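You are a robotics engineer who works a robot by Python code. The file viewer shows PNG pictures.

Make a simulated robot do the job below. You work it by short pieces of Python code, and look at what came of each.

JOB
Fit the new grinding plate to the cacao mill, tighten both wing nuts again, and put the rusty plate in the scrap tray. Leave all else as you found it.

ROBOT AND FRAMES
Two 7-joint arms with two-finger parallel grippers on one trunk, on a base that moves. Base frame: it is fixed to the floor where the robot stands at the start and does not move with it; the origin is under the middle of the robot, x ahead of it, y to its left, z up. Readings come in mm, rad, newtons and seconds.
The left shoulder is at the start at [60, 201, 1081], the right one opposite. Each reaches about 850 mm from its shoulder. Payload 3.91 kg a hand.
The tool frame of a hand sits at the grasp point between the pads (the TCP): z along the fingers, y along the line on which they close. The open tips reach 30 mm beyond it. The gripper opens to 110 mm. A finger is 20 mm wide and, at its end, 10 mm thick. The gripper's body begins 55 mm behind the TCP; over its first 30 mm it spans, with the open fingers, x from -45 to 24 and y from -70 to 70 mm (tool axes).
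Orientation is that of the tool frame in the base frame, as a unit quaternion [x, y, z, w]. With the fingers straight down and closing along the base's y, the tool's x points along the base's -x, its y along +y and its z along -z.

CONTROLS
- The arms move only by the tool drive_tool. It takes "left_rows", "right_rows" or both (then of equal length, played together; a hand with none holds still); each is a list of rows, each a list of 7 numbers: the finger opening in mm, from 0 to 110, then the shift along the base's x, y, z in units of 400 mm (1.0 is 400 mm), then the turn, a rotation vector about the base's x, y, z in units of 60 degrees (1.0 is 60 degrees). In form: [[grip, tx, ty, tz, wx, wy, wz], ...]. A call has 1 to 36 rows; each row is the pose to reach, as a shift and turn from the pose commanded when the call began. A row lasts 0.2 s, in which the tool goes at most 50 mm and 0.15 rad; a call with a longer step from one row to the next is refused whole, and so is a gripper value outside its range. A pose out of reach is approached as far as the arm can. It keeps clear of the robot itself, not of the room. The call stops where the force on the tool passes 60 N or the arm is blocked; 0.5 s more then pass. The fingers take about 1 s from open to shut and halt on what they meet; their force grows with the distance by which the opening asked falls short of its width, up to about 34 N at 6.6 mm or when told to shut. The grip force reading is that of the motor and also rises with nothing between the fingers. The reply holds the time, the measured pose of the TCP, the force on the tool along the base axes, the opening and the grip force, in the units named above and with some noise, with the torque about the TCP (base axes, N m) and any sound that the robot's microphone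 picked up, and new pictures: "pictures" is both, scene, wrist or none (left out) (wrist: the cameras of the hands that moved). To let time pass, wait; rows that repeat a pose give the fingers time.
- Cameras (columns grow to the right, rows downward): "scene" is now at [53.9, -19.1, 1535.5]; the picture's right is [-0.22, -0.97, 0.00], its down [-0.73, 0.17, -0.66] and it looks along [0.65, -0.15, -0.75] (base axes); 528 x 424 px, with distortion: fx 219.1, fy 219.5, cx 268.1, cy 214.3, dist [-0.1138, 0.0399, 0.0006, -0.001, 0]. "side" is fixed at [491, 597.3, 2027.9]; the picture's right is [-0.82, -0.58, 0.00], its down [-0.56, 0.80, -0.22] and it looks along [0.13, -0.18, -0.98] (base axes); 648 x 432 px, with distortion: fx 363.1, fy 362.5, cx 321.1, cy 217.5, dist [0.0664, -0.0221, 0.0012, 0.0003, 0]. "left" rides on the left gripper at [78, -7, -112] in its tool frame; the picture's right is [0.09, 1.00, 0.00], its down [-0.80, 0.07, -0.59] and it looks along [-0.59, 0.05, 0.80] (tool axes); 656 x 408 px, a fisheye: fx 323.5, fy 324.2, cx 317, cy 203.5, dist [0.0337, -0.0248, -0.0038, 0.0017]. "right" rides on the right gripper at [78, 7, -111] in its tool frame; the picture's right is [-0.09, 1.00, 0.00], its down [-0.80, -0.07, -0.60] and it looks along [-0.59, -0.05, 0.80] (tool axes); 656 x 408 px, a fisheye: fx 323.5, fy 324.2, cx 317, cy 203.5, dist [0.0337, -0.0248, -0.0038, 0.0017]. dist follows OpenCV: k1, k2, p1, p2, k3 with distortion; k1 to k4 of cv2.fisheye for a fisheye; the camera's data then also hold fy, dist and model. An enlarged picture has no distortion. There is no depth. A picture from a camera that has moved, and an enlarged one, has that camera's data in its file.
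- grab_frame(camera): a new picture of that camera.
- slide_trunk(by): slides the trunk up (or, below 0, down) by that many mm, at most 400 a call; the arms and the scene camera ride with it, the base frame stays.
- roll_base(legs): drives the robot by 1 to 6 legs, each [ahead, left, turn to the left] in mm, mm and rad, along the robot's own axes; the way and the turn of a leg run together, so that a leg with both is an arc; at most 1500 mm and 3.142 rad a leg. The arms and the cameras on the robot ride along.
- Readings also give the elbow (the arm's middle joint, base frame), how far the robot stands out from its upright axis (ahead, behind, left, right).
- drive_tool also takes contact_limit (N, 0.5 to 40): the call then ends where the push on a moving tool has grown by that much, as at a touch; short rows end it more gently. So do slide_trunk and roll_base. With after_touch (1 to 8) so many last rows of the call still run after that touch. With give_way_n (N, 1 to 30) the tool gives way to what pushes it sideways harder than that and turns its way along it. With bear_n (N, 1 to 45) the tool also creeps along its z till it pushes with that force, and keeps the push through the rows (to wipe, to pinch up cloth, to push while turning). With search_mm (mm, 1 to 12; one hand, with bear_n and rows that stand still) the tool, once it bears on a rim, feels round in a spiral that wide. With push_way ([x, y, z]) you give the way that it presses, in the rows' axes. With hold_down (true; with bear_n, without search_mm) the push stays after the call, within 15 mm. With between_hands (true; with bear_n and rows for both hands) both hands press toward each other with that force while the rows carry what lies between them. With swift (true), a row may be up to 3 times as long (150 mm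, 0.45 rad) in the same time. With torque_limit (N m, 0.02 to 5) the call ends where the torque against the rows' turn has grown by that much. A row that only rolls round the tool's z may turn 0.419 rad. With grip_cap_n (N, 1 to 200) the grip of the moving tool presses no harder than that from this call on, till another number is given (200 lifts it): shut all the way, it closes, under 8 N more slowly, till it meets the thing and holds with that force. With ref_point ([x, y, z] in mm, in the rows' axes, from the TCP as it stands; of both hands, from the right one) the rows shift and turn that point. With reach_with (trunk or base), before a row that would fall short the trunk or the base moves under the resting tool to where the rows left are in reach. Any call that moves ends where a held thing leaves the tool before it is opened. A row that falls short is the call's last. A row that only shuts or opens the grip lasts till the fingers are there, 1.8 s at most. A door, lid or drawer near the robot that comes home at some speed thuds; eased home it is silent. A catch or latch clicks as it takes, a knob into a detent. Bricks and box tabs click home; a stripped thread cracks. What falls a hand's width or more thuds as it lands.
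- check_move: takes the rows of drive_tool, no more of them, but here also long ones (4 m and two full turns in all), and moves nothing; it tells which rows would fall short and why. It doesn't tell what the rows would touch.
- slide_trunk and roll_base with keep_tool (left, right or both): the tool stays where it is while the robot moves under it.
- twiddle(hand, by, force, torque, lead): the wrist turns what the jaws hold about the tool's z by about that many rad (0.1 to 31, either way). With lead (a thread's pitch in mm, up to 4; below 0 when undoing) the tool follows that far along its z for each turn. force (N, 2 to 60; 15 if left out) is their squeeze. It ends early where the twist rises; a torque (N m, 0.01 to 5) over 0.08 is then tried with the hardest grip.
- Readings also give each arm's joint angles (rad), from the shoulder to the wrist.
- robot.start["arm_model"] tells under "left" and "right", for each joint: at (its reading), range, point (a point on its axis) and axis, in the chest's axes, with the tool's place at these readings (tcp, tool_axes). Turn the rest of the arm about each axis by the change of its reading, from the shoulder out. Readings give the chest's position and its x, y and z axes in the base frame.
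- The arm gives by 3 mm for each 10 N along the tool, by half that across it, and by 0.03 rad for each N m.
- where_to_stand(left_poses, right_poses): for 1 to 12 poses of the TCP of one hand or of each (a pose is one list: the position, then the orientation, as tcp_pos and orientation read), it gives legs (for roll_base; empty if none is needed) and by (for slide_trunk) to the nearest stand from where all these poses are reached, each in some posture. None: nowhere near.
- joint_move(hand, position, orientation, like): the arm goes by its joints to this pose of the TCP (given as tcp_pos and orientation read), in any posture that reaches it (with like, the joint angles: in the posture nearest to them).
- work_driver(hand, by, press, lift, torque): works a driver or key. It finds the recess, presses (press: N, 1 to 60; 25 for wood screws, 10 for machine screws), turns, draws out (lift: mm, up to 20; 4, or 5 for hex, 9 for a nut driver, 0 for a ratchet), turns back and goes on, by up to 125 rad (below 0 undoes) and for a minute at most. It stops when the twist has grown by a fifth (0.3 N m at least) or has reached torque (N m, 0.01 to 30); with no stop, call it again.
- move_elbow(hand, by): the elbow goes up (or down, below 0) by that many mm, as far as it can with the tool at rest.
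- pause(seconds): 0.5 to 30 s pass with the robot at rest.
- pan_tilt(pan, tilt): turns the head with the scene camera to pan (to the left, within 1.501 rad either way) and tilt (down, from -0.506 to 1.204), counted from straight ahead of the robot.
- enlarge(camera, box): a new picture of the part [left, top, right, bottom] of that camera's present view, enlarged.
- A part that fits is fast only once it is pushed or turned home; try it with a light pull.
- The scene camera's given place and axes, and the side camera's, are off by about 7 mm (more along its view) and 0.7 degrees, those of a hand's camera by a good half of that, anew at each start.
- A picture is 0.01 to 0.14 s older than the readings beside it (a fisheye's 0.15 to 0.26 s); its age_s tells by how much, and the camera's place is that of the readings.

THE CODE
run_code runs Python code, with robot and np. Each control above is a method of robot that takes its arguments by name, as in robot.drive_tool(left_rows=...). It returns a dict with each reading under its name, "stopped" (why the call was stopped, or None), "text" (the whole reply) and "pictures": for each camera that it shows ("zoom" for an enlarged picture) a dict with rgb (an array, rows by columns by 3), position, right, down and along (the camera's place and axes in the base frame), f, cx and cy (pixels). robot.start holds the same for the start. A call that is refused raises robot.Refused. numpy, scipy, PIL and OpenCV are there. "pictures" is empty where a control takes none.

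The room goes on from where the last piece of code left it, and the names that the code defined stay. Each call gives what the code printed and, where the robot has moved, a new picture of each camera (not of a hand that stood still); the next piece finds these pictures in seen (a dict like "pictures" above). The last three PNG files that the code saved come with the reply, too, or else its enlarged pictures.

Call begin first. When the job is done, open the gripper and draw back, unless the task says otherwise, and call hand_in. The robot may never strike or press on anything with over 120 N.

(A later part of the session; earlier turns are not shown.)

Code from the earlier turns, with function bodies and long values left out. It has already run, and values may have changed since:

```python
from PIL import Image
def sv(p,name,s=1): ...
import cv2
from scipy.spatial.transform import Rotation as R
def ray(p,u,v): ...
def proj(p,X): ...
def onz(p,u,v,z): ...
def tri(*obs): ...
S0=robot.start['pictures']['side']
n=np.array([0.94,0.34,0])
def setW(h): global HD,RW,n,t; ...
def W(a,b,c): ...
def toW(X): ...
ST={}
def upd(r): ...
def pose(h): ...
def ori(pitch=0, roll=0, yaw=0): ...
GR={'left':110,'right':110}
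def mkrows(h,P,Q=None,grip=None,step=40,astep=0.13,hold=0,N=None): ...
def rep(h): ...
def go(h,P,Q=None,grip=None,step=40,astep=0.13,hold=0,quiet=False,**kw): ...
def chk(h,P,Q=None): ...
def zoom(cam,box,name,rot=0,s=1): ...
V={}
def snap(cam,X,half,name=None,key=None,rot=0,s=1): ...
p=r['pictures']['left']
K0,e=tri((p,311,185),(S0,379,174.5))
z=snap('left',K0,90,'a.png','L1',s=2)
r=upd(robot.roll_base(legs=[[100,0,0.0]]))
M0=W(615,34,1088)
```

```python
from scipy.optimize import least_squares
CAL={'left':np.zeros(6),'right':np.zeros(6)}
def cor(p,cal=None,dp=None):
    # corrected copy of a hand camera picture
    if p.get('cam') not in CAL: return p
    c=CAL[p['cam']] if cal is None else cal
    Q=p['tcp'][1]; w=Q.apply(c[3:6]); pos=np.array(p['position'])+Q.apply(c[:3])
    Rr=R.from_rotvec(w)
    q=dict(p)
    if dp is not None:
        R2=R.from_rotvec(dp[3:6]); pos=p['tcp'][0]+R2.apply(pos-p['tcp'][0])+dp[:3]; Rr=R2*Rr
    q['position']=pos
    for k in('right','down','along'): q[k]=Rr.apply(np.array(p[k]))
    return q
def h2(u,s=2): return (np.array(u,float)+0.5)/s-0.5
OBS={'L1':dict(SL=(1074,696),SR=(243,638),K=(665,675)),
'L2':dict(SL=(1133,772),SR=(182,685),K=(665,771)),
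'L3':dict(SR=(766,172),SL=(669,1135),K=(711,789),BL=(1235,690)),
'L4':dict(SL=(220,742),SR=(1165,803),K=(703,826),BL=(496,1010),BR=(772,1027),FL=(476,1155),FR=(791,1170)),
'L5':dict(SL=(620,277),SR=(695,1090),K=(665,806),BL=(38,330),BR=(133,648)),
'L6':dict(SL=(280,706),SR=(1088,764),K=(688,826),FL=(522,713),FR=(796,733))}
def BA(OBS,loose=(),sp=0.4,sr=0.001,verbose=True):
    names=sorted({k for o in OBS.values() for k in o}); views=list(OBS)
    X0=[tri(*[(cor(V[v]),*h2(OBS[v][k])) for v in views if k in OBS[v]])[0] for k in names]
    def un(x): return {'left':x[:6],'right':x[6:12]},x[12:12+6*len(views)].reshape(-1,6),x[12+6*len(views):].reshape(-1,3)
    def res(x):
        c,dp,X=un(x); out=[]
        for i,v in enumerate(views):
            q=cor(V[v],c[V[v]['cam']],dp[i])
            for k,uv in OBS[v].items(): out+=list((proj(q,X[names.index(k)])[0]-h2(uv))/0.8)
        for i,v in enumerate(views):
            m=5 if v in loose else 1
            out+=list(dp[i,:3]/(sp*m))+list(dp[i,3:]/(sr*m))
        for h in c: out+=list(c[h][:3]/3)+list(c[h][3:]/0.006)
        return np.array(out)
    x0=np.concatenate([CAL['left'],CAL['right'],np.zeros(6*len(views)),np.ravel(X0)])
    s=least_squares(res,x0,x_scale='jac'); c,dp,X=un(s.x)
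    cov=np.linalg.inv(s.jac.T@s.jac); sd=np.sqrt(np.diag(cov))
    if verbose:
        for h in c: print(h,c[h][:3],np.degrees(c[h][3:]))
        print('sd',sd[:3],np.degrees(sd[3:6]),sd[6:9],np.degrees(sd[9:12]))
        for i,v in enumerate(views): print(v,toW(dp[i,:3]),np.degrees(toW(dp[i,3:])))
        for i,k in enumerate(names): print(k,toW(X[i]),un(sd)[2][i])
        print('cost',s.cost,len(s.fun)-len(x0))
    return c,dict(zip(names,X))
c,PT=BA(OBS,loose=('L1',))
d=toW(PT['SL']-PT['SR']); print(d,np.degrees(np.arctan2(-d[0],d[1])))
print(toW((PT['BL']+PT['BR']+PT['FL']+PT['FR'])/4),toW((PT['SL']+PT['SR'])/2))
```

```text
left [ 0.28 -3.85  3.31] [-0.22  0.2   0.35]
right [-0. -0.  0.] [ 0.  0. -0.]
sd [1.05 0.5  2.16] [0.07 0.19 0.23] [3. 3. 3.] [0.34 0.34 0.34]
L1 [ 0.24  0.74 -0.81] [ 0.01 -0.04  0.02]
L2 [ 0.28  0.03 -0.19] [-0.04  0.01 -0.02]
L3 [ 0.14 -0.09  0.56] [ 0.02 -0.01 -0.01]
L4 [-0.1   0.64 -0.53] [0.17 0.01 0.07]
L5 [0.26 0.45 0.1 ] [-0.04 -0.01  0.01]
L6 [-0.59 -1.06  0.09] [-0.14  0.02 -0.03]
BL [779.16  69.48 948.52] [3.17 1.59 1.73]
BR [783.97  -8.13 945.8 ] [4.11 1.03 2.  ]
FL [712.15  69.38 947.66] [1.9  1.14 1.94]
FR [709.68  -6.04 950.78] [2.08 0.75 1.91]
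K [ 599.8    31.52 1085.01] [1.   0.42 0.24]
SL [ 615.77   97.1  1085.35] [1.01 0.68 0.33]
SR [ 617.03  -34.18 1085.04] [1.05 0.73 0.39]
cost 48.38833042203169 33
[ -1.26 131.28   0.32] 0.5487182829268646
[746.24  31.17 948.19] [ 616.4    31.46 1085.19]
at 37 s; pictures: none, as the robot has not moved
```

```python
def tool_ray(p,u,v,cal=None):
    o,d=ray(cor(p,cal),u,v); P,Q=p['tcp']; return Q.inv().apply(o-P),Q.inv().apply(d)
for cal in (np.zeros(6),c['left']):
  for key,pts in (('L6',[((187,718),-55),((208,875),-55),((1228,800),55),((1177,943),55)]),('L2',[((136,882),-55),((157,1045),-55),((1252,968),55),((1195,1127),55)])):
    for uv,y in pts:
        o,d=tool_ray(V[key],*h2(uv),cal); print(key,o+d*(y-o[1])/d[1],' at z=30:',o+d*(30-o[2])/d[2])
  print()
```

```text
L6 [  4.67 -55.    33.03]  at z=30: [  6.21 -54.01  30.  ]
L6 [-15.66 -55.    33.51]  at z=30: [-13.38 -53.85  30.  ]
L6 [10.94 55.   20.84]  at z=30: [ 6.29 59.39 30.  ]
L6 [-7.02 55.   20.85]  at z=30: [-12.91  59.39  30.  ]
L2 [  2.68 -55.    35.64]  at z=30: [  5.55 -53.15  30.  ]
L2 [-17.37 -55.    35.79]  at z=30: [-13.64 -53.1   30.  ]
L2 [12.66 55.   16.41]  at z=30: [ 5.76 61.54 30.  ]
L2 [-5.63 55.   16.47]  at z=30: [-14.43  61.51  30.  ]

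L6 [ 11.48 -55.    25.3 ]  at z=30: [  9.12 -56.53  30.  ]
L6 [ -7.01 -55.    25.46]  at z=30: [ -9.92 -56.48  30.  ]
L6 [ 7.32 55.   31.93]  at z=30: [ 8.3  54.07 30.  ]
L6 [-11.85  55.    32.25]  at z=30: [-10.41  53.92  30.  ]
L2 [  9.5  -55.    27.95]  at z=30: [  8.48 -55.67  30.  ]
L2 [ -8.77 -55.    27.81]  at z=30: [-10.17 -55.72  30.  ]
L2 [ 9.06 55.   27.48]  at z=30: [ 7.78 56.21 30.  ]
L2 [-10.51  55.    27.85]  at z=30: [-11.9   56.03  30.  ]
at 37 s; pictures: none, as the robot has not moved
```

```python
for k,p in V.items():
    P,Q=p['tcp']; print(k,Q.inv().apply(p['position']-P))
for i in range(5):
    r=robot.grab_frame(camera='left'); p=r['pictures']['left']; print(p['position'],p['along'].round(4).tolist(),p['right'].round(4).tolist())
print(r.keys())
for i in range(5):
    r=upd(robot.pause(seconds=0.5)); print(r['left_tcp_pos'],r['left_orientation'],r['left_wrist_force'],r['robot x, y, heading'])
    p=robot.grab_frame(camera='left')['pictures']['left']; P,Q=pose('left'); print('   ',Q.inv().apply(p['position']-P),Q.inv().apply(p['along']).round(4).tolist(),Q.inv().apply(p['right']).round(4).tolist())
```

```text
L1 [  78.35   -8.68 -110.36]
L2 [  77.73   -6.64 -111.67]
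L3 [  77.06   -6.6  -111.96]
L4 [  79.13   -7.93 -112.2 ]
L5 [  77.42   -8.68 -111.7 ]
L6 [  77.56   -8.   -110.47]
[ 440.9  201.4 1281.8] [0.3895, 0.0882, -0.9169] [0.3786, -0.9227, 0.0721]
[ 440.9  201.4 1281.8] [0.3895, 0.0882, -0.9169] [0.3786, -0.9227, 0.0721]
[ 440.9  201.4 1281.8] [0.3895, 0.0882, -0.9169] [0.3786, -0.9227, 0.0721]
[ 440.9  201.4 1281.8] [0.3895, 0.0882, -0.9169] [0.3786, -0.9227, 0.0721]
[ 440.9  201.4 1281.8] [0.3895, 0.0882, -0.9169] [0.3786, -0.9227, 0.0721]
dict_keys(['stopped', 'text', 'taken', 'pictures'])
[496.4, 213.5, 1158.9] [0.854, 0.148, 0.491, -0.088] [-0.3, -1.0, -0.6] [-104.2, -12.1, 0.35]
    [  77.7    -7.99 -110.43] [-0.5929, 0.055, 0.8036] [0.0895, 0.996, -0.0021]
[496.4, 213.5, 1158.9] [0.854, 0.148, 0.491, -0.088] [0.0, 0.5, -0.3] [-104.2, -12.1, 0.35]
    [  77.7    -7.99 -110.43] [-0.5928, 0.0552, 0.8034] [0.0897, 0.9959, -0.0021]
[496.4, 213.5, 1158.9] [0.854, 0.148, 0.491, -0.088] [-0.2, 1.1, 0.5] [-104.2, -12.1, 0.35]
    [  77.72   -8.09 -110.4 ] [-0.5928, 0.0552, 0.8035] [0.0898, 0.9959, -0.0022]
[496.4, 213.5, 1158.9] [0.854, 0.148, 0.491, -0.088] [-0.9, 0.1, 0.0] [-104.2, -12.1, 0.35]
    [  77.72   -8.09 -110.4 ] [-0.5928, 0.0552, 0.8035] [0.0898, 0.9959, -0.0022]
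[496.4, 213.5, 1158.9] [0.854, 0.148, 0.491, -0.088] [0.8, -0.7, -0.3] [-104.2, -12.1, 0.35]
    [  77.72   -8.09 -110.4 ] [-0.5928, 0.0551, 0.8036] [0.0897, 0.9959, -0.0021]
at 39 s; pictures: scene, side
```

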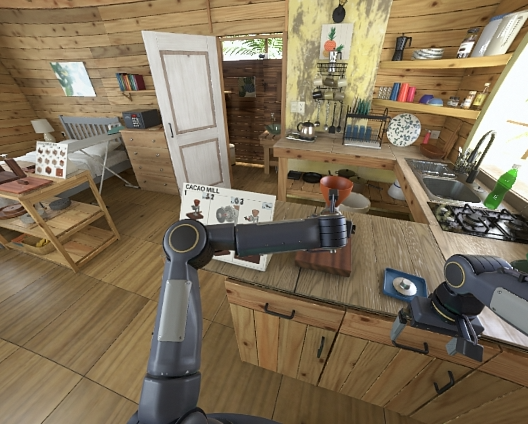

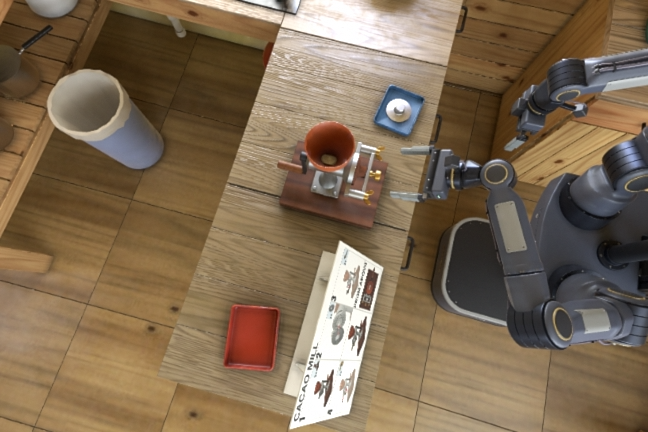

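```python
LOG={'left':[],'right':[]}
def campose(h):
    p=robot.grab_frame(camera=h)['pictures'][h]
    M=np.stack([p['right'],p['down'],p['along']],1)
    return np.array(p['position']),R.from_matrix(M)
def logp(h):
    P,Q=pose(h); c,Rc=campose(h)
    LOG[h].append((Q.inv().apply(c-P),Q.inv()*Rc)); return c,Rc
c0,R0=logp('left'); P0,Q0=pose('left')
for i in range(8):
    d=W(-10,0,-5) 
    upd(robot.drive_tool(left_rows=[[110,*(d/400),0,0,0]]*2,pictures='none'))
    c1,R1=logp('left'); P1,Q1=pose('left')
    print(toW(c1-c0),np.degrees((R1*R0.inv()).as_rotvec()),'|',toW(P1-P0),np.degrees((Q1*Q0.inv()).as_rotvec()),ST['t'])
```

```text
[-10.64   0.87  -5.1 ] [ 0.02 -0.04 -0.02] | [-8.57  2.46 -5.9 ] [-0.18 -0.13 -0.12] 39.6
[-20.42   0.58 -11.1 ] [ 0.05 -0.01 -0.05] | [-18.34   0.15 -11.5 ] [-0.18 -0.13 -0.12] 40.2
[-29.64  -1.4  -14.1 ] [ 0.05 -0.03 -0.04] | [-29.64  -1.09 -15.7 ] [-0.06 -0.01  0.1 ] 40.8
[-40.15  -0.47 -20.4 ] [ 0.11 -0.06  0.02] | [-40.27  -0.22 -21.9 ] [-0.1  -0.02 -0.06] 41.6
[-50.09  -0.6  -23.9 ] [ 0.08 -0.01 -0.04] | [-49.01  -1.74 -24.9 ] [-0.1  -0.02 -0.06] 42.5
[-59.74   0.65 -32.2 ] [ 0.07 -0.05 -0.05] | [-58.59   0.88 -31.7 ] [-0.1  -0.02 -0.06] 43.1
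[-68.81   0.85 -35.7 ] [ 0.06 -0.02 -0.07] | [-70.33   1.93 -36.6 ] [-0.06 -0.01  0.1 ] 43.7
[-80.54   1.05 -40.8 ] [ 0.01 -0.04 -0.04] | [-78.94   0.79 -41.  ] [-0.15 -0.03  0.04] 44.3
at 44 s; pictures: scene, left, side
```

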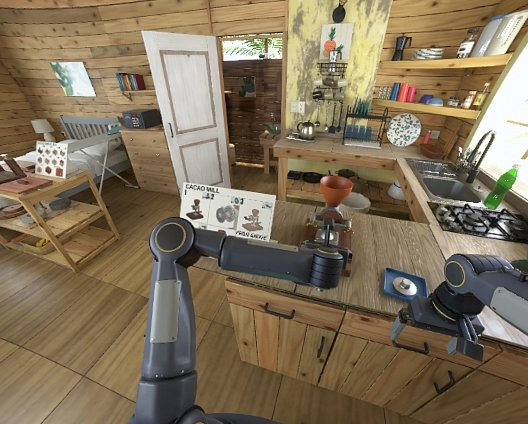

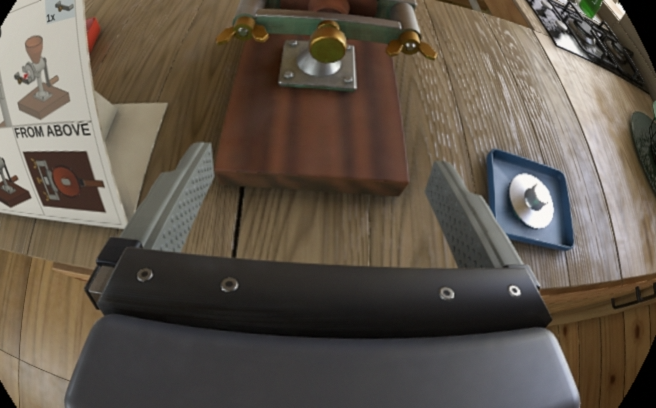

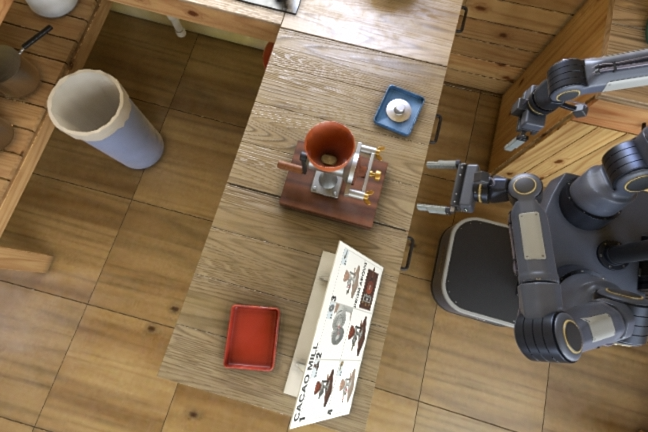

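```python
print(np.mean([l[0] for l in LOG['left']],0),np.std([l[0] for l in LOG['left']],0))
Rm=R.from_quat([l[1].as_quat() for l in LOG['left']]).mean(); print(Rm.as_matrix().round(4).tolist(), Rm.as_euler('ZYZ',degrees=True))
go('left',W(520,32,1100),ori(0,0))
def blob(z,X,rad=14):
    u,v=proj(cor(z),X)[0]; return u,v
CAL['left']=c['left'].copy()
ims=[]
for i in range(6):
    upd(robot.drive_tool(left_rows=[[110,*(W(0,2*(-1)**i,0)/400),0,0,0]]*2,pictures='none')); logp('left')
    z=snap('left',PT['SL'],55); ims.append(z)
u0,v0=proj(cor(ims[0]),PT['SL'])[0]
tpl=ims[0]['rgb'][int(v0)-40:int(v0)+40,int(u0)-40:int(u0)+40]
for z in ims:
    m=cv2.matchTemplate(z['rgb'],tpl,cv2.TM_CCOEFF_NORMED); _,mx,_,l=cv2.minMaxLoc(m)
    uv=np.array(l)+40+np.array([u0-int(u0),v0-int(v0)])
    o,d=ray(cor(z),*uv); X=o+d*((PT['SL']-o)@n)/(d@n)
    print(round(mx,2),toW(X),toW(z['position']),toW(z['tcp'][0]))
```

```text
[  77.95   -7.65 -111.34] [0.91 0.79 0.9 ]
[[0.0874, -0.8009, -0.5923], [0.9962, 0.0696, 0.0529], [-0.0011, -0.5947, 0.804]] [174.9   36.49 -89.89]
left W [ 519.75   31.1  1098.4 ] z [1.0, -0.0, 0.001] x [-0.001, 0.0, 1.0] F [ 0.37 -0.45  1.2 ] T [0.   0.01 0.01] gap 110.1 gf 0.1 j [0.115, 1.094, 0.869, 1.787, 0.274, -1.384, 1.958] stop None
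["left joints allow a turn about the tool's z of: [6.283, -2.094]"]
1.0 [ 615.77   97.09 1085.35] [ 407.     40.71 1176.9 ] [ 519.77   32.9  1099.1 ]
0.99 [ 615.77   95.28 1083.66] [ 407.17   39.7  1175.9 ] [ 519.66   32.3  1098.5 ]
0.99 [ 615.77   95.01 1084.89] [ 408.64   39.06 1176.6 ] [ 520.55   33.89 1100.9 ]
0.99 [ 615.77   93.25 1086.09] [ 408.75   38.49 1177.5 ] [ 521.05   32.33 1098.8 ]
0.98 [ 615.77   95.46 1085.49] [ 408.12   39.67 1177.9 ] [ 522.54   32.32 1100.4 ]
0.99 [ 615.77   93.97 1085.85] [ 407.97   38.98 1178.7 ] [ 520.99   31.29 1100.6 ]
at 49 s; pictures: scene, left, side, 108_zoom.png, 112_zoom.png, 116_zoom.png
```

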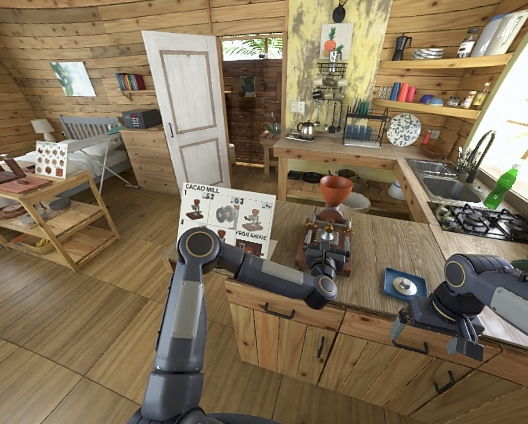

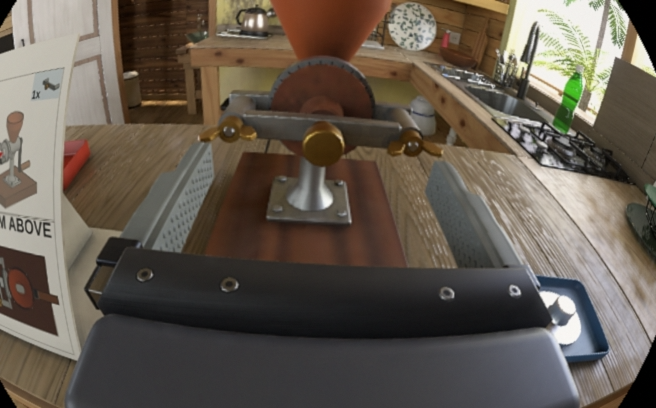

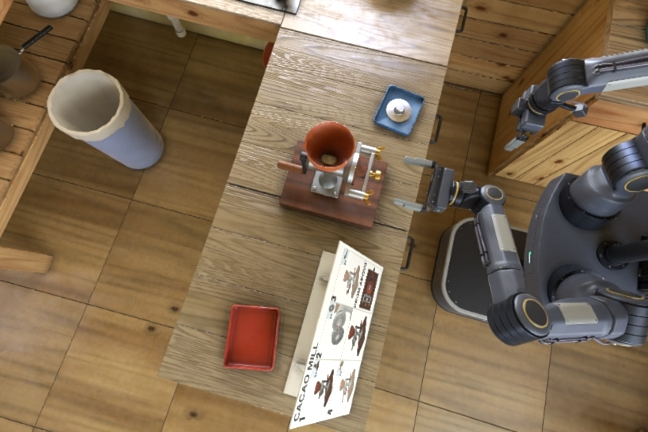

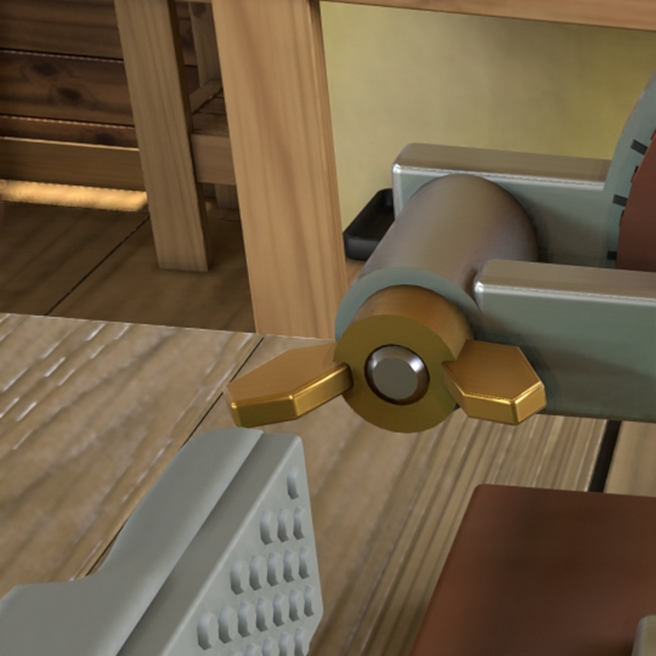

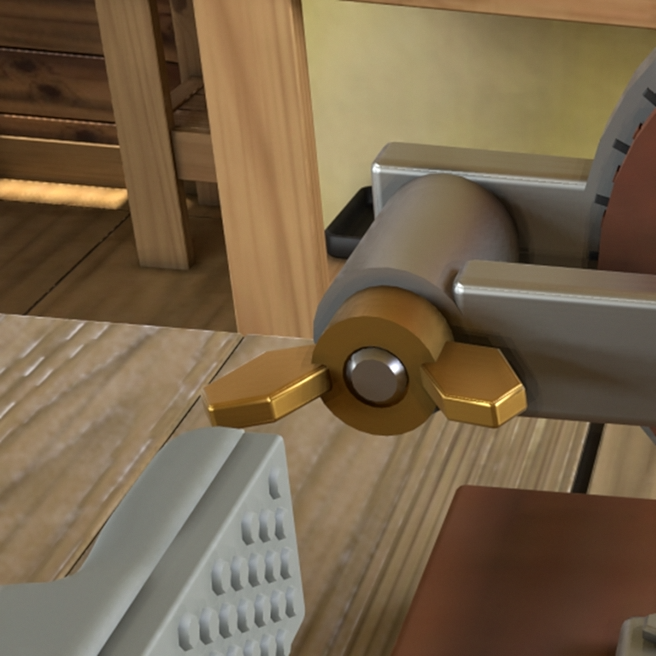

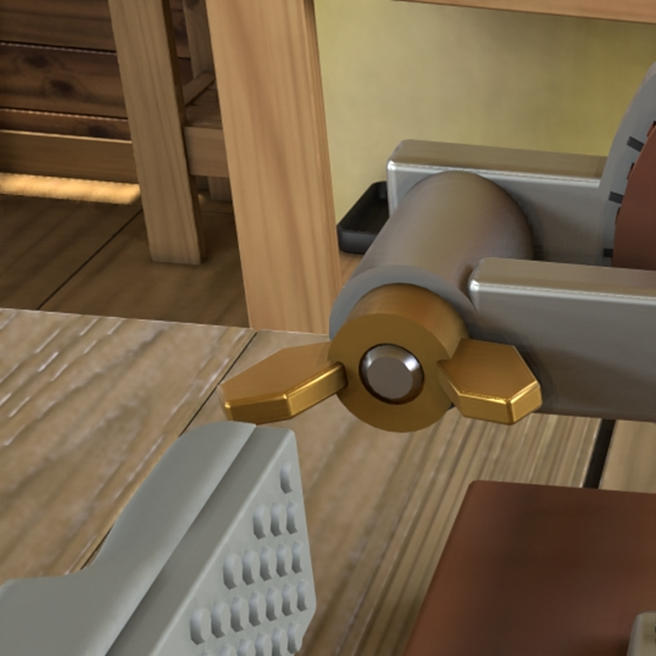

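```python
Rm=R.from_quat([l[1].as_quat() for l in LOG['left']]).mean(); print(np.mean([l[0] for l in LOG['left']],0),Rm.as_euler('ZYZ',degrees=True))
MOUNT={'left':(np.array([78,-7.2,-111.5]),R.from_euler('ZYZ',[174.9,36.5,-90],degrees=True)),
       'right':(np.array([78,7.2,-111.5]),R.from_euler('ZYZ',[-174.9,36.5,-90],degrees=True))}
print(MOUNT['right'][1].as_matrix())
def rawpose(h): return np.array(ST[h+'_tcp_pos'],float),R.from_quat(ST[h+'_orientation'])
def cam2tool(h,c,Rc):
    Q=Rc*MOUNT[h][1].inv(); return c-Q.apply(MOUNT[h][0]),Q
def meas(h):
    P,Q=rawpose(h); c,Rc=campose(h); LOG[h].append((Q.inv().apply(c-P),Q.inv()*Rc))
    P2,Q2=cam2tool(h,c,Rc); return (P+P2)/2,Q2
EST={};NE={}
def reset(h):
    EST[h]=meas(h); NE[h]=1
def pose(h): return EST[h]
def extra(r):
    return [l for l in r['text'].split('\n') if not l.startswith(('t:','left_','right_','trunk travel','robot x','stands out','chest','head pan'))]
def rep(h):
    p,q=pose(h); pm,qm=meas(h); M=RW.T@qm.as_matrix()
    print(h,'est',toW(p).round(1),'meas',toW(pm).round(1),'z',M[:,2].round(3).tolist(),'x',M[:,0].round(3).tolist(),'F',toW(ST[h+'_wrist_force']).round(1),'T',toW(ST[h+'_wrist_torque']),'gap',ST[h+'_finger_gap'],'gf',ST[h+'_grasp_force'],'j',np.round(ST[h+'_joint angles'],2).tolist(),'stop',ST.get('stopped'))
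def drive(h,rows,quiet=False,free=True,**kw):
    rows=[[float(x) for x in r] for r in rows]
    r=upd(robot.drive_tool(**{h+'_rows':rows},pictures='none',**kw)); GR[h]=rows[-1][0]
    special=any(k in kw for k in('bear_n','give_way_n','search_mm','ref_point'))
    if r['stopped'] or special: reset(h)
    else:
        p,q=EST[h]; l=np.array(rows[-1]); p=p+l[1:4]*400; q=R.from_rotvec(l[4:]*np.pi/3)*q
        if free:
            pm,qm=meas(h); NE[h]+=1; g=max(0.15,1/NE[h])
            if np.linalg.norm(pm-p)>4: print('  off by',toW(pm-p)); g=0.5
            p=p+g*(pm-p); q=R.from_rotvec(0.5*(qm*q.inv()).as_rotvec())*q
        EST[h]=(p,q)
    if not quiet: rep(h)
    ex=extra(r)
    if ex and (not quiet or any('joints allow' not in e for e in ex)): print('  ',ex)
    return r
def go(h,P,Q=None,grip=None,step=40,astep=0.13,hold=1,quiet=False,free=True,**kw):
    return drive(h,mkrows(h,P,Q,grip,step,astep,hold),quiet,free,**kw)
def mv(h,d=(0,0,0),w=(0,0,0),**kw):
    p,q=pose(h); return go(h,p+W(*d),R.from_rotvec(np.radians(W(*w)))*q,**kw)
def grip(h,g,**kw):
    kw.setdefault('free',False)
    return drive(h,[[g,0,0,0,0,0,0]]*3,**kw)
def snap(cam,X,half,name=None,key=None,rot=0,s=1,uv=None):
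    p=robot.grab_frame(camera=cam)['pictures'][cam]; p['cam']=cam
    if cam in MOUNT:
        p['tcp']=cam2tool(cam,np.array(p['position']),R.from_matrix(np.stack([p['right'],p['down'],p['along']],1)))
    u,v=proj(cor(p),X)[0] if uv is None else uv
    H,Wd=p['rgb'].shape[:2]
    box=[max(0,u-half),max(0,v-half),min(Wd,u+half),min(H,v+half)]
    z=robot.enlarge(camera=cam,box=[int(round(b)) for b in box])['pictures']['zoom']
    z['cam']=cam
    if cam in MOUNT: z['tcp']=p['tcp']; z['est']=pose(cam)
    if key: V[key]=z
    if name:
        im=Image.fromarray(z['rgb'])
        if s!=1: im=im.resize((int(im.width*s),int(im.height*s)),Image.BICUBIC)
        if rot: im=im.rotate(rot,expand=True)
        im.save(name)
    return z
def T2B(h,x):
    p,q=pose(h); return p+q.apply(x)
upd(robot.pause(seconds=0.5)); reset('left'); reset('right')
go('left',W(545,97,1085),ori(0,0),grip=60,hold=4)
snap('left',T2B('left',[0,0,40]),85,'a.png','F60',s=2); print(ST['left_finger_gap'])
grip('left',16)
snap('left',T2B('left',[0,0,40]),55,'b.png','F16',s=2);
```

```text
[  77.96   -7.33 -111.81] [174.93  36.52 -89.96]
[[-0.09 -0.8  -0.59]
 [ 1.   -0.07 -0.05]
 [-0.   -0.59  0.8 ]]
left est [ 546.4   97.  1085.7] meas [ 547.8   97.1 1086.5] z [1.0, -0.001, -0.001] x [0.001, -0.001, 1.0] F [-0.6  0.1  0.2] T [-0.01  0.01  0.01] gap 60.3 gf 0.0 j [0.28, 1.04, 0.85, 1.79, 0.19, -1.23, 2.01] stop None
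   ["left joints allow a turn about the tool's z of: [6.283, -2.094]"]
60.3
left est [ 546.4   97.  1085.7] meas [ 548.1   97.  1087.4] z [1.0, 0.0, -0.003] x [0.003, -0.001, 1.0] F [-0.2  0.7 -0.6] T [0.02 0.05 0.02] gap 16.1 gf 0.0 j [0.28, 1.04, 0.85, 1.79, 0.19, -1.23, 2.0] stop None
   ["left joints allow a turn about the tool's z of: [6.283, -2.094]"]
at 52 s; pictures: scene, left, side, a.png, b.png
```

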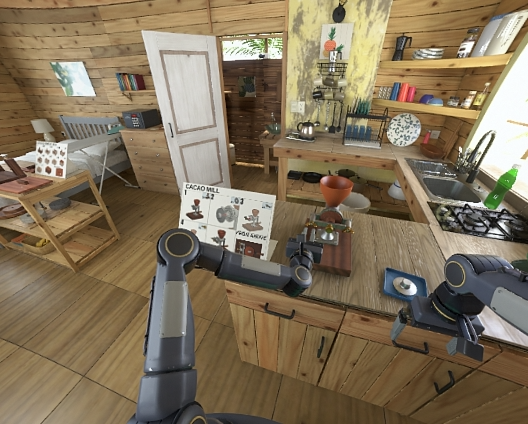

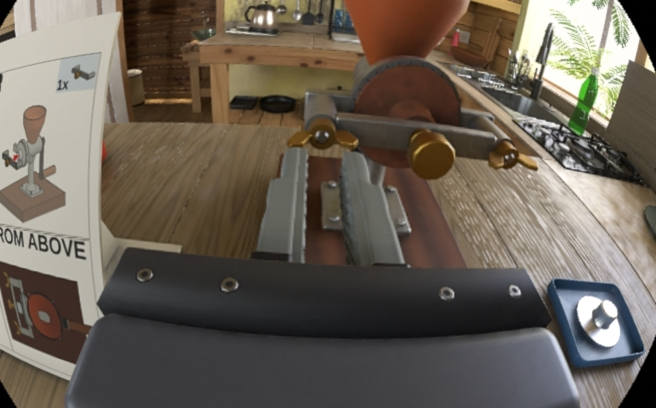

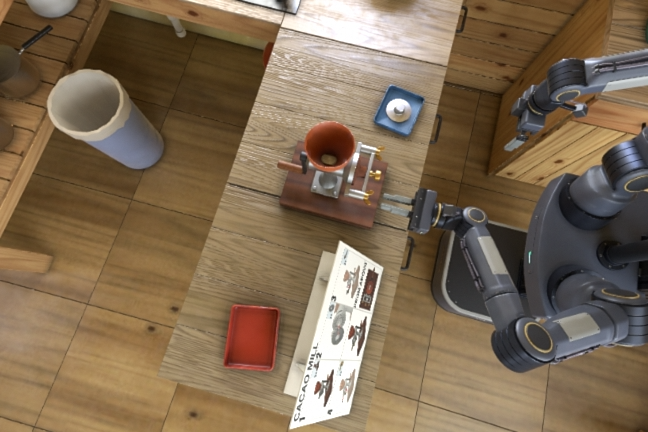

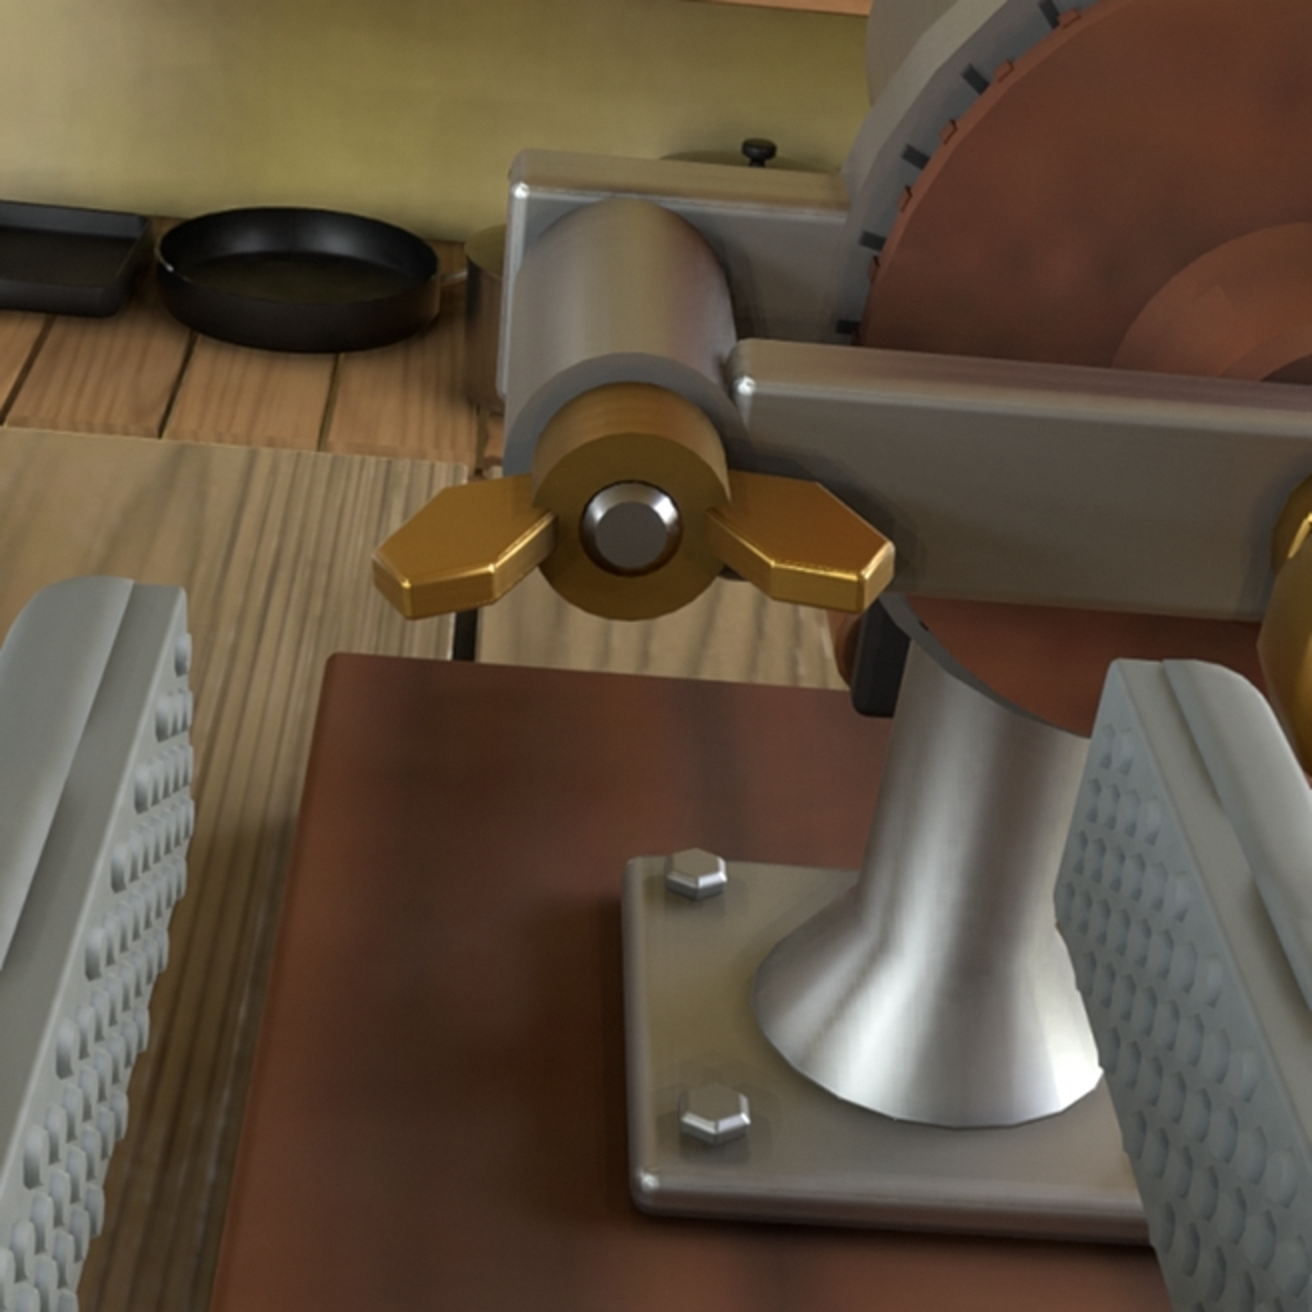

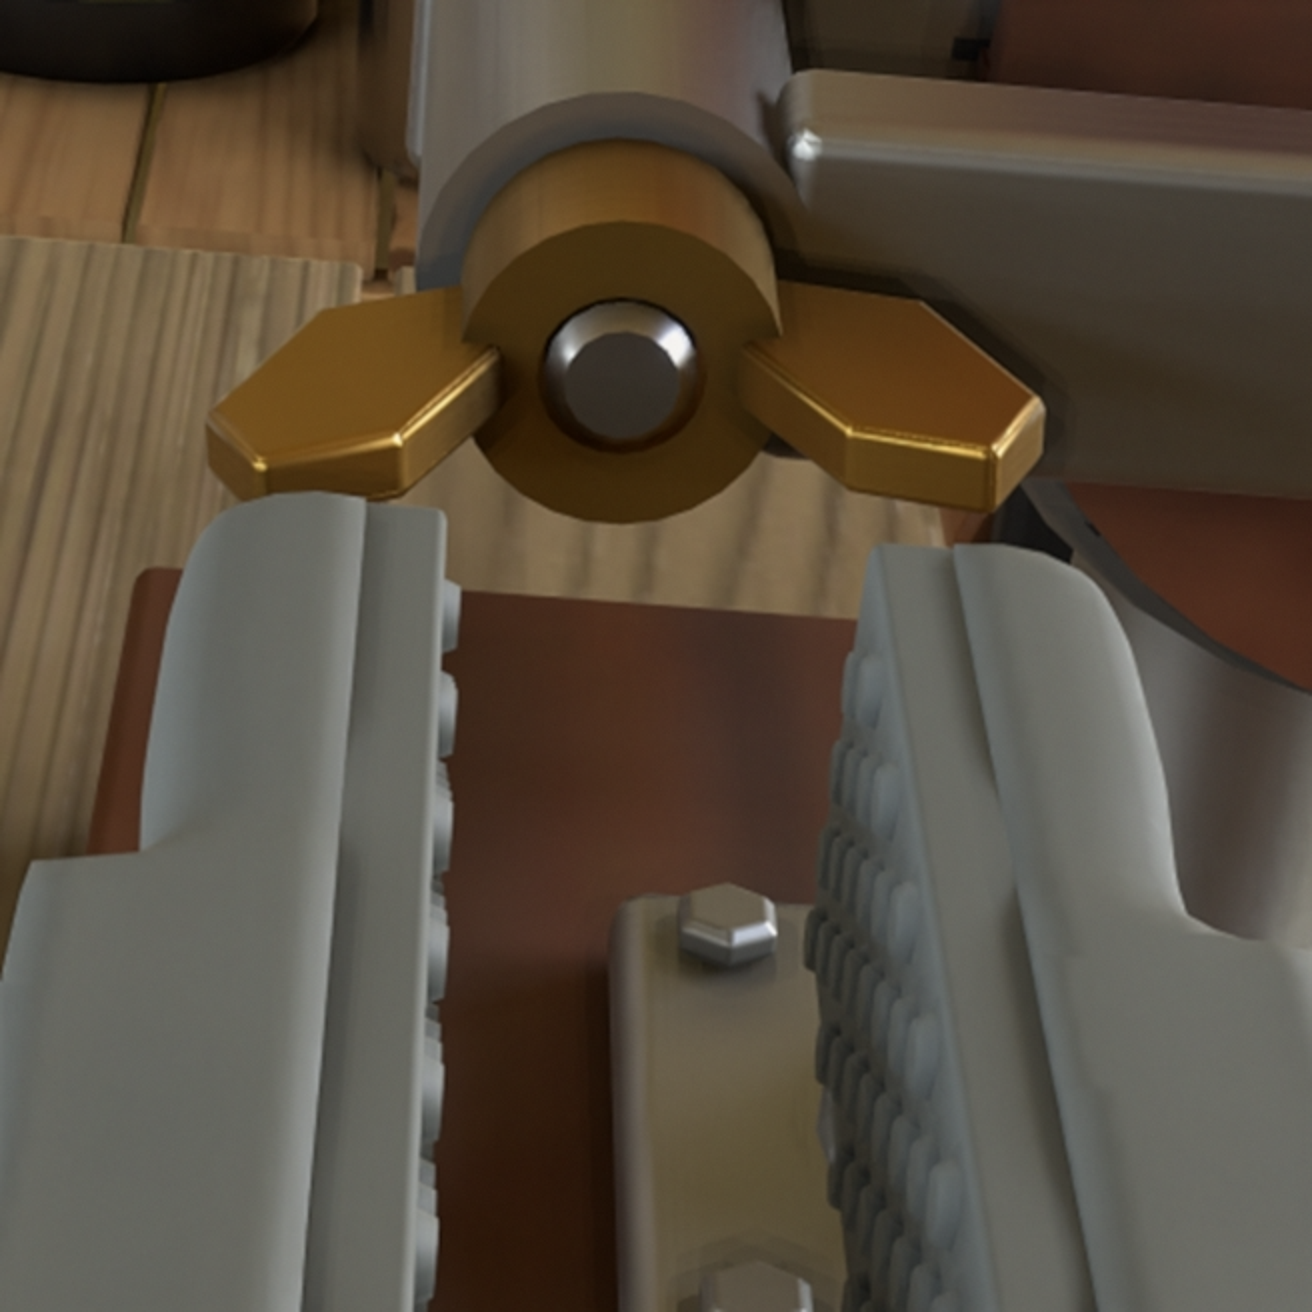

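```python
for k in ['L1','L2','L3','L4','L5','L6']:
    Q=V[k]['tcp'][1]; V[k]['tcp']=(V[k]['position']-Q.apply(MOUNT['left'][0]),Q)
FING=[('F60',(184,589),(1,-1),60.3),('F60',(1114,660),(1,1),60.3),('F16',(444,510),(1,-1),16.1),('F16',(875,546),(1,1),16.1),
('L6',(187,718),(1,-1),110.1),('L6',(208,875),(-1,-1),110.1),('L6',(1228,800),(1,1),110.1),('L6',(1177,943),(-1,1),110.1),
('L2',(136,882),(1,-1),110.1),('L2',(157,1045),(-1,-1),110.1),('L2',(1252,968),(1,1),110.1),('L2',(1195,1127),(-1,1),110.1)]
OBS['F60']=dict(SL=(631,534),BL=(695,864),FL=(714,1104))
for v,k in (('L3','BL'),('L5','BL'),('L5','BR')): OBS[v].pop(k,None)
OBS['L4'].update(BL=(496,1008),FL=(476,1151),FR=(791,1167)); OBS['L4'].pop('BR',None)
def BA(OBS,FING,loose=(),sp=0.9,sr=0.0005):
    names=sorted({k for o in OBS.values() for k in o}); views=list(OBS)
    X0=[tri(*[(cor(V[v]),*h2(OBS[v][k])) for v in views if k in OBS[v]])[0] for k in names]
    nv=len(views)
    def un(x): return {'left':x[:6],'right':x[6:12]},x[12:15],x[15:15+6*nv].reshape(-1,6),x[15+6*nv:].reshape(-1,3)
    def res(x):
        c,f,dp,X=un(x); out=[]
        for i,v in enumerate(views):
            q=cor(V[v],c[V[v]['cam']],dp[i])
            for k,uv in OBS[v].items(): out+=list((proj(q,X[names.index(k)])[0]-h2(uv))/0.9)
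        for v,uv,(sx,sy),g in FING:
            q=cor(V[v],c[V[v]['cam']]); P,Q=V[v]['tcp']
            out+=list((proj(q,P+Q.apply([sx*f[0],sy*(g/2+f[1]),f[2]]))[0]-h2(uv))/1.5)
        for i,v in enumerate(views):
            m=2 if v in loose else 1
            out+=list(dp[i,:3]/(sp*m))+list(dp[i,3:]/(sr*m))
        for h in c: out+=list(c[h][:3]/3)+list(c[h][3:]/0.006)
        out+=[(f[0]-9.7)/0.5,(f[1]-0.8)/0.3,(f[2]-30)/0.3]
        return np.array(out)
    x0=np.concatenate([CAL['left'],CAL['right'],[9.7,0.8,30],np.zeros(6*nv),np.ravel(X0)])
    s=least_squares(res,x0,x_scale='jac'); c,f,dp,X=un(s.x)
    sd=np.sqrt(np.diag(np.linalg.inv(s.jac.T@s.jac)))
    for h in c: print(h,c[h][:3],np.degrees(c[h][3:]))
    print('sd',sd[:3],np.degrees(sd[3:6]),sd[6:9],np.degrees(sd[9:12]),'finger',f)
    for i,v in enumerate(views): print(v,toW(dp[i,:3]),np.degrees(toW(dp[i,3:])))
    for i,k in enumerate(names): print(k,toW(X[i]),un(sd)[3][i])
    print('chi2',2*s.cost,len(s.fun)-len(x0))
    return c,dict(zip(names,X)),dict(zip(views,dp))
c,PT,DP=BA(OBS,FING,loose=('L1',)); CAL['left']=c['left'].copy()
d=toW(PT['SL']-PT['SR']); print(d,np.degrees(np.arctan2(-d[0],d[1])))
def onplane(key,uv,ax,val,dp=True):
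    o,d=ray(cor(V[key],None,DP.get(key) if dp else None),*h2(uv)); o=toW(o); d=toW(d); return o+d*(val-o[ax])/d[ax]
zc=toW(PT['SL'])[2]; tl=toW(PT['SL'])[1]
for nm,uv,z in [('wing tip L',(375,555),2),('wing tip L2',(408,583),2),('wing inner',(492,570),2),('wing root',(556,512),2),('wing back',(443,488),2),('wing tip R',(893,548),2),('wing R2',(862,577),2),('boss face top',(632,433),8),('boss back top',(630,384),8),('sleeve front top',(628,352),11),('sleeve back top',(622,199),11)]:
    print(nm,onplane('F60',uv,2,zc+z))
for uv in [(534,520),(731,530),(581,527),(682,529)]: print(onplane('F60',uv,0,toW(PT['SL'])[0]+1))
```

```text
left [ 1.71 -3.28  2.88] [-0.05  0.1   0.1 ]
right [-0. -0.  0.] [ 0. -0. -0.]
sd [0.6  0.42 0.58] [0.13 0.22 0.11] [3. 3. 3.] [0.34 0.34 0.34] finger [ 9.6   0.86 29.96]
L1 [-0.13  0.06 -0.57] [ 0. -0. -0.]
L2 [ 0.5  -0.44  0.1 ] [-0.01  0.   -0.  ]
L3 [0.26 0.23 0.81] [ 0. -0.  0.]
L4 [-0.05  1.1  -1.27] [0.04 0.   0.01]
L5 [ 0.53  0.07 -0.64] [-0.01  0.    0.  ]
L6 [-0.78 -1.16  0.57] [-0.03 -0.   -0.01]
F60 [-0.44  0.19  0.58] [-0.01  0.   -0.01]
BL [790.35  69.29 941.56] [3.98 1.5  2.53]
FL [713.55  69.67 947.48] [1.86 0.93 1.32]
FR [710.25  -6.42 951.37] [2.13 0.77 1.64]
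K [ 600.94   31.34 1084.78] [0.84 0.44 0.43]
SL [ 616.78   97.41 1084.78] [0.88 0.6  0.43]
SR [ 618.4   -34.89 1085.17] [1.05 0.42 0.45]
chi2 90.61246323150003 58
[ -1.62 132.3   -0.39] 0.7009160405243265
wing tip L [ 604.79  117.75 1086.78]
wing tip L2 [ 600.41  114.9  1086.78]
wing inner [ 603.77  108.58 1086.78]
wing root [ 615.34  103.72 1086.78]
wing back [ 618.27  113.12 1086.78]
wing tip R [ 613.57   76.01 1086.78]
wing R2 [ 607.69   79.14 1086.78]
boss face top [ 618.5    97.99 1092.78]
boss back top [ 629.06   98.   1092.78]
sleeve front top [ 628.47   98.47 1095.78]
sleeve back top [ 669.46   98.49 1095.78]
[ 617.78  105.43 1084.81]
[ 617.78   88.98 1085.31]
[ 617.78  101.48 1084.51]
[ 617.78   93.07 1085.05]
at 52 s; pictures: none, as the robot has not moved
```

```python
YAW=0.3
def roll(h,deg,lead=0,g=None,step=20,hold=1,**kw):
    # turn about the tool z by deg, following lead mm per turn
    p,q=pose(h); a=q.apply([0,0,1.]); N=max(1,int(np.ceil(abs(deg)/step))); g=GR[h] if g is None else g
    rows=[[g,*(a*lead*deg/360*i/N/400),*(a*deg*i/N/60)] for i in range(1,N+1)]
    return drive(h,rows+[rows[-1]]*hold,**kw)
SLw=np.array([616.8,97.4,1084.9]); SRw=np.array([618.0,-34.9,1085.0])
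go('left',W(545,97.1,1084.9),ori(0,0,YAW),grip=30,quiet=True)
roll('left',264.3,step=15)
go('left',W(580,97.3,1084.9),ori(0,264.3,YAW),step=15)
snap('left',W(*SLw),60,'a.png','t1',s=2);
```

```text
left est [ 544.8   97.1 1084.8] meas [ 543.1   98.  1083.6] z [1.0, 0.003, -0.004] x [-0.003, 0.996, -0.095] F [-0.8 -0.   0.4] T [ 0.01  0.01 -0.01] gap 30.0 gf 0.1 j [-0.8, 0.95, -0.66, 1.81, 0.42, -0.92, -1.53] stop None
   ["left joints allow a turn about the tool's z of: [3.316, -6.283]"]
left est [ 579.6   97.3 1084.8] meas [ 578.    97.4 1084.6] z [1.0, 0.004, -0.001] x [-0.004, 0.995, -0.099] F [0.2 0.7 0.1] T [ 0.01  0.03 -0.01] gap 30.0 gf 0.1 j [-0.74, 1.0, -0.64, 1.67, 0.41, -0.85, -1.54] stop None
   ["left joints allow a turn about the tool's z of: [3.491, -6.283]"]
at 59 s; pictures: scene, left, side, a.png
```

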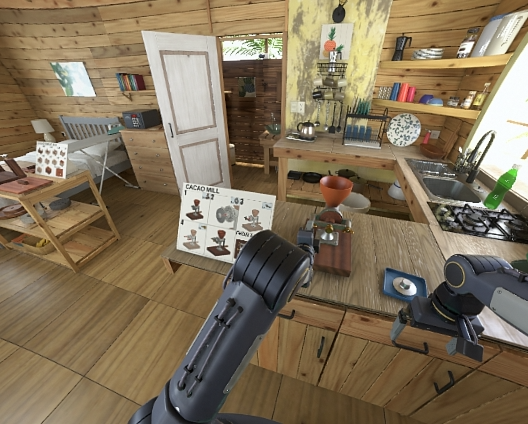

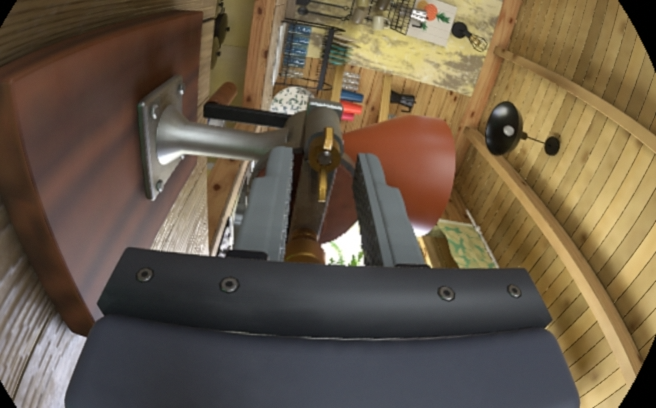

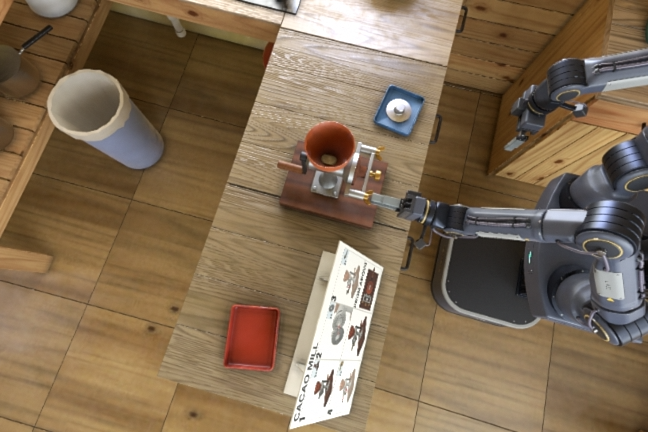

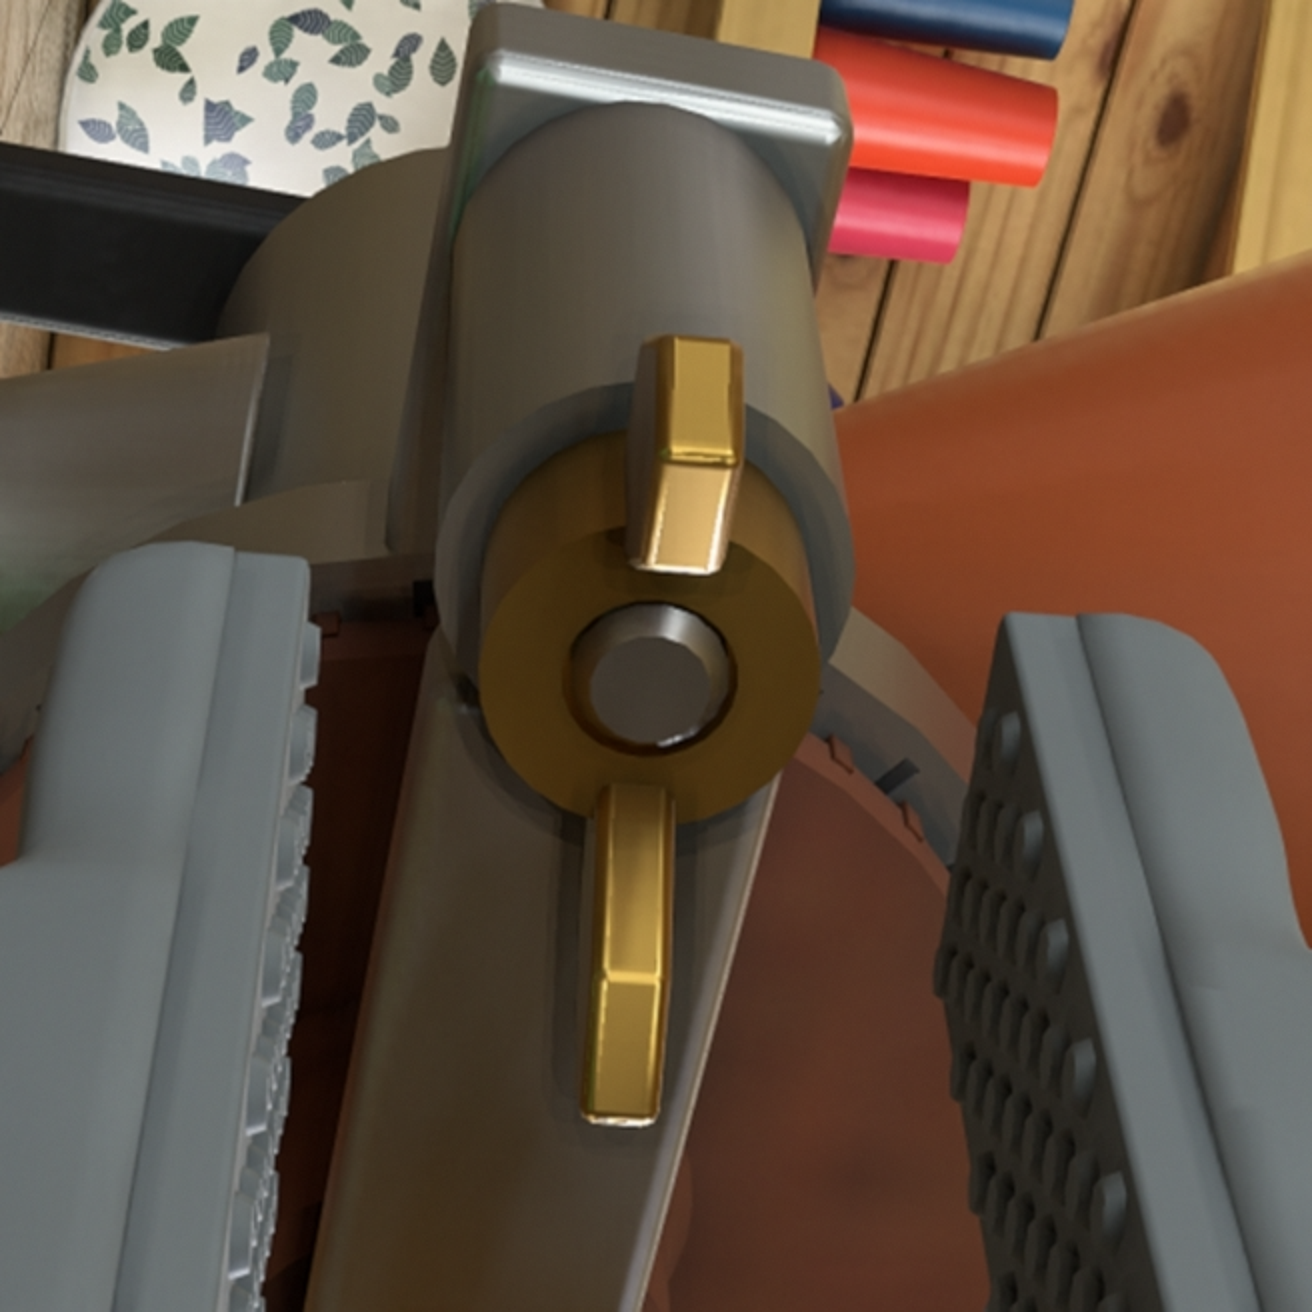

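```python
def intool(key,uv,ax,val,s=2):
    o,d=tool_ray(V[key],*h2(uv,s)); return o+d*(val-o[ax])/d[ax]
print(intool('t1',(650,688),2,37.2),intool('t1',(650,688),0,0))
go('left',W(596,97.4,1084.9),ori(0,264.3,YAW),step=5,contact_limit=6)
snap('left',W(*SLw),60,'a.png','t2',s=2)
robot.enlarge(camera='side',box=[345,170,405,220])['pictures']['zoom']
zoom('side',[345,170,415,220],'b.png');
```

```text
[ 0.5   0.65 37.2 ] [ 0.    0.72 38.12]
left est [ 596.1   97.4 1084.8] meas [ 596.5   97.2 1084.5] z [1.0, 0.004, -0.002] x [-0.005, 0.995, -0.099] F [-0.2 -0.  -0.4] T [ 0.02 -0.01 -0.01] gap 30.0 gf 0.2 j [-0.71, 1.02, -0.64, 1.6, 0.4, -0.82, -1.55] stop None
   ["left joints allow a turn about the tool's z of: [3.491, -6.283]"]
at 60 s; pictures: scene, left, side, a.png, b.png
```

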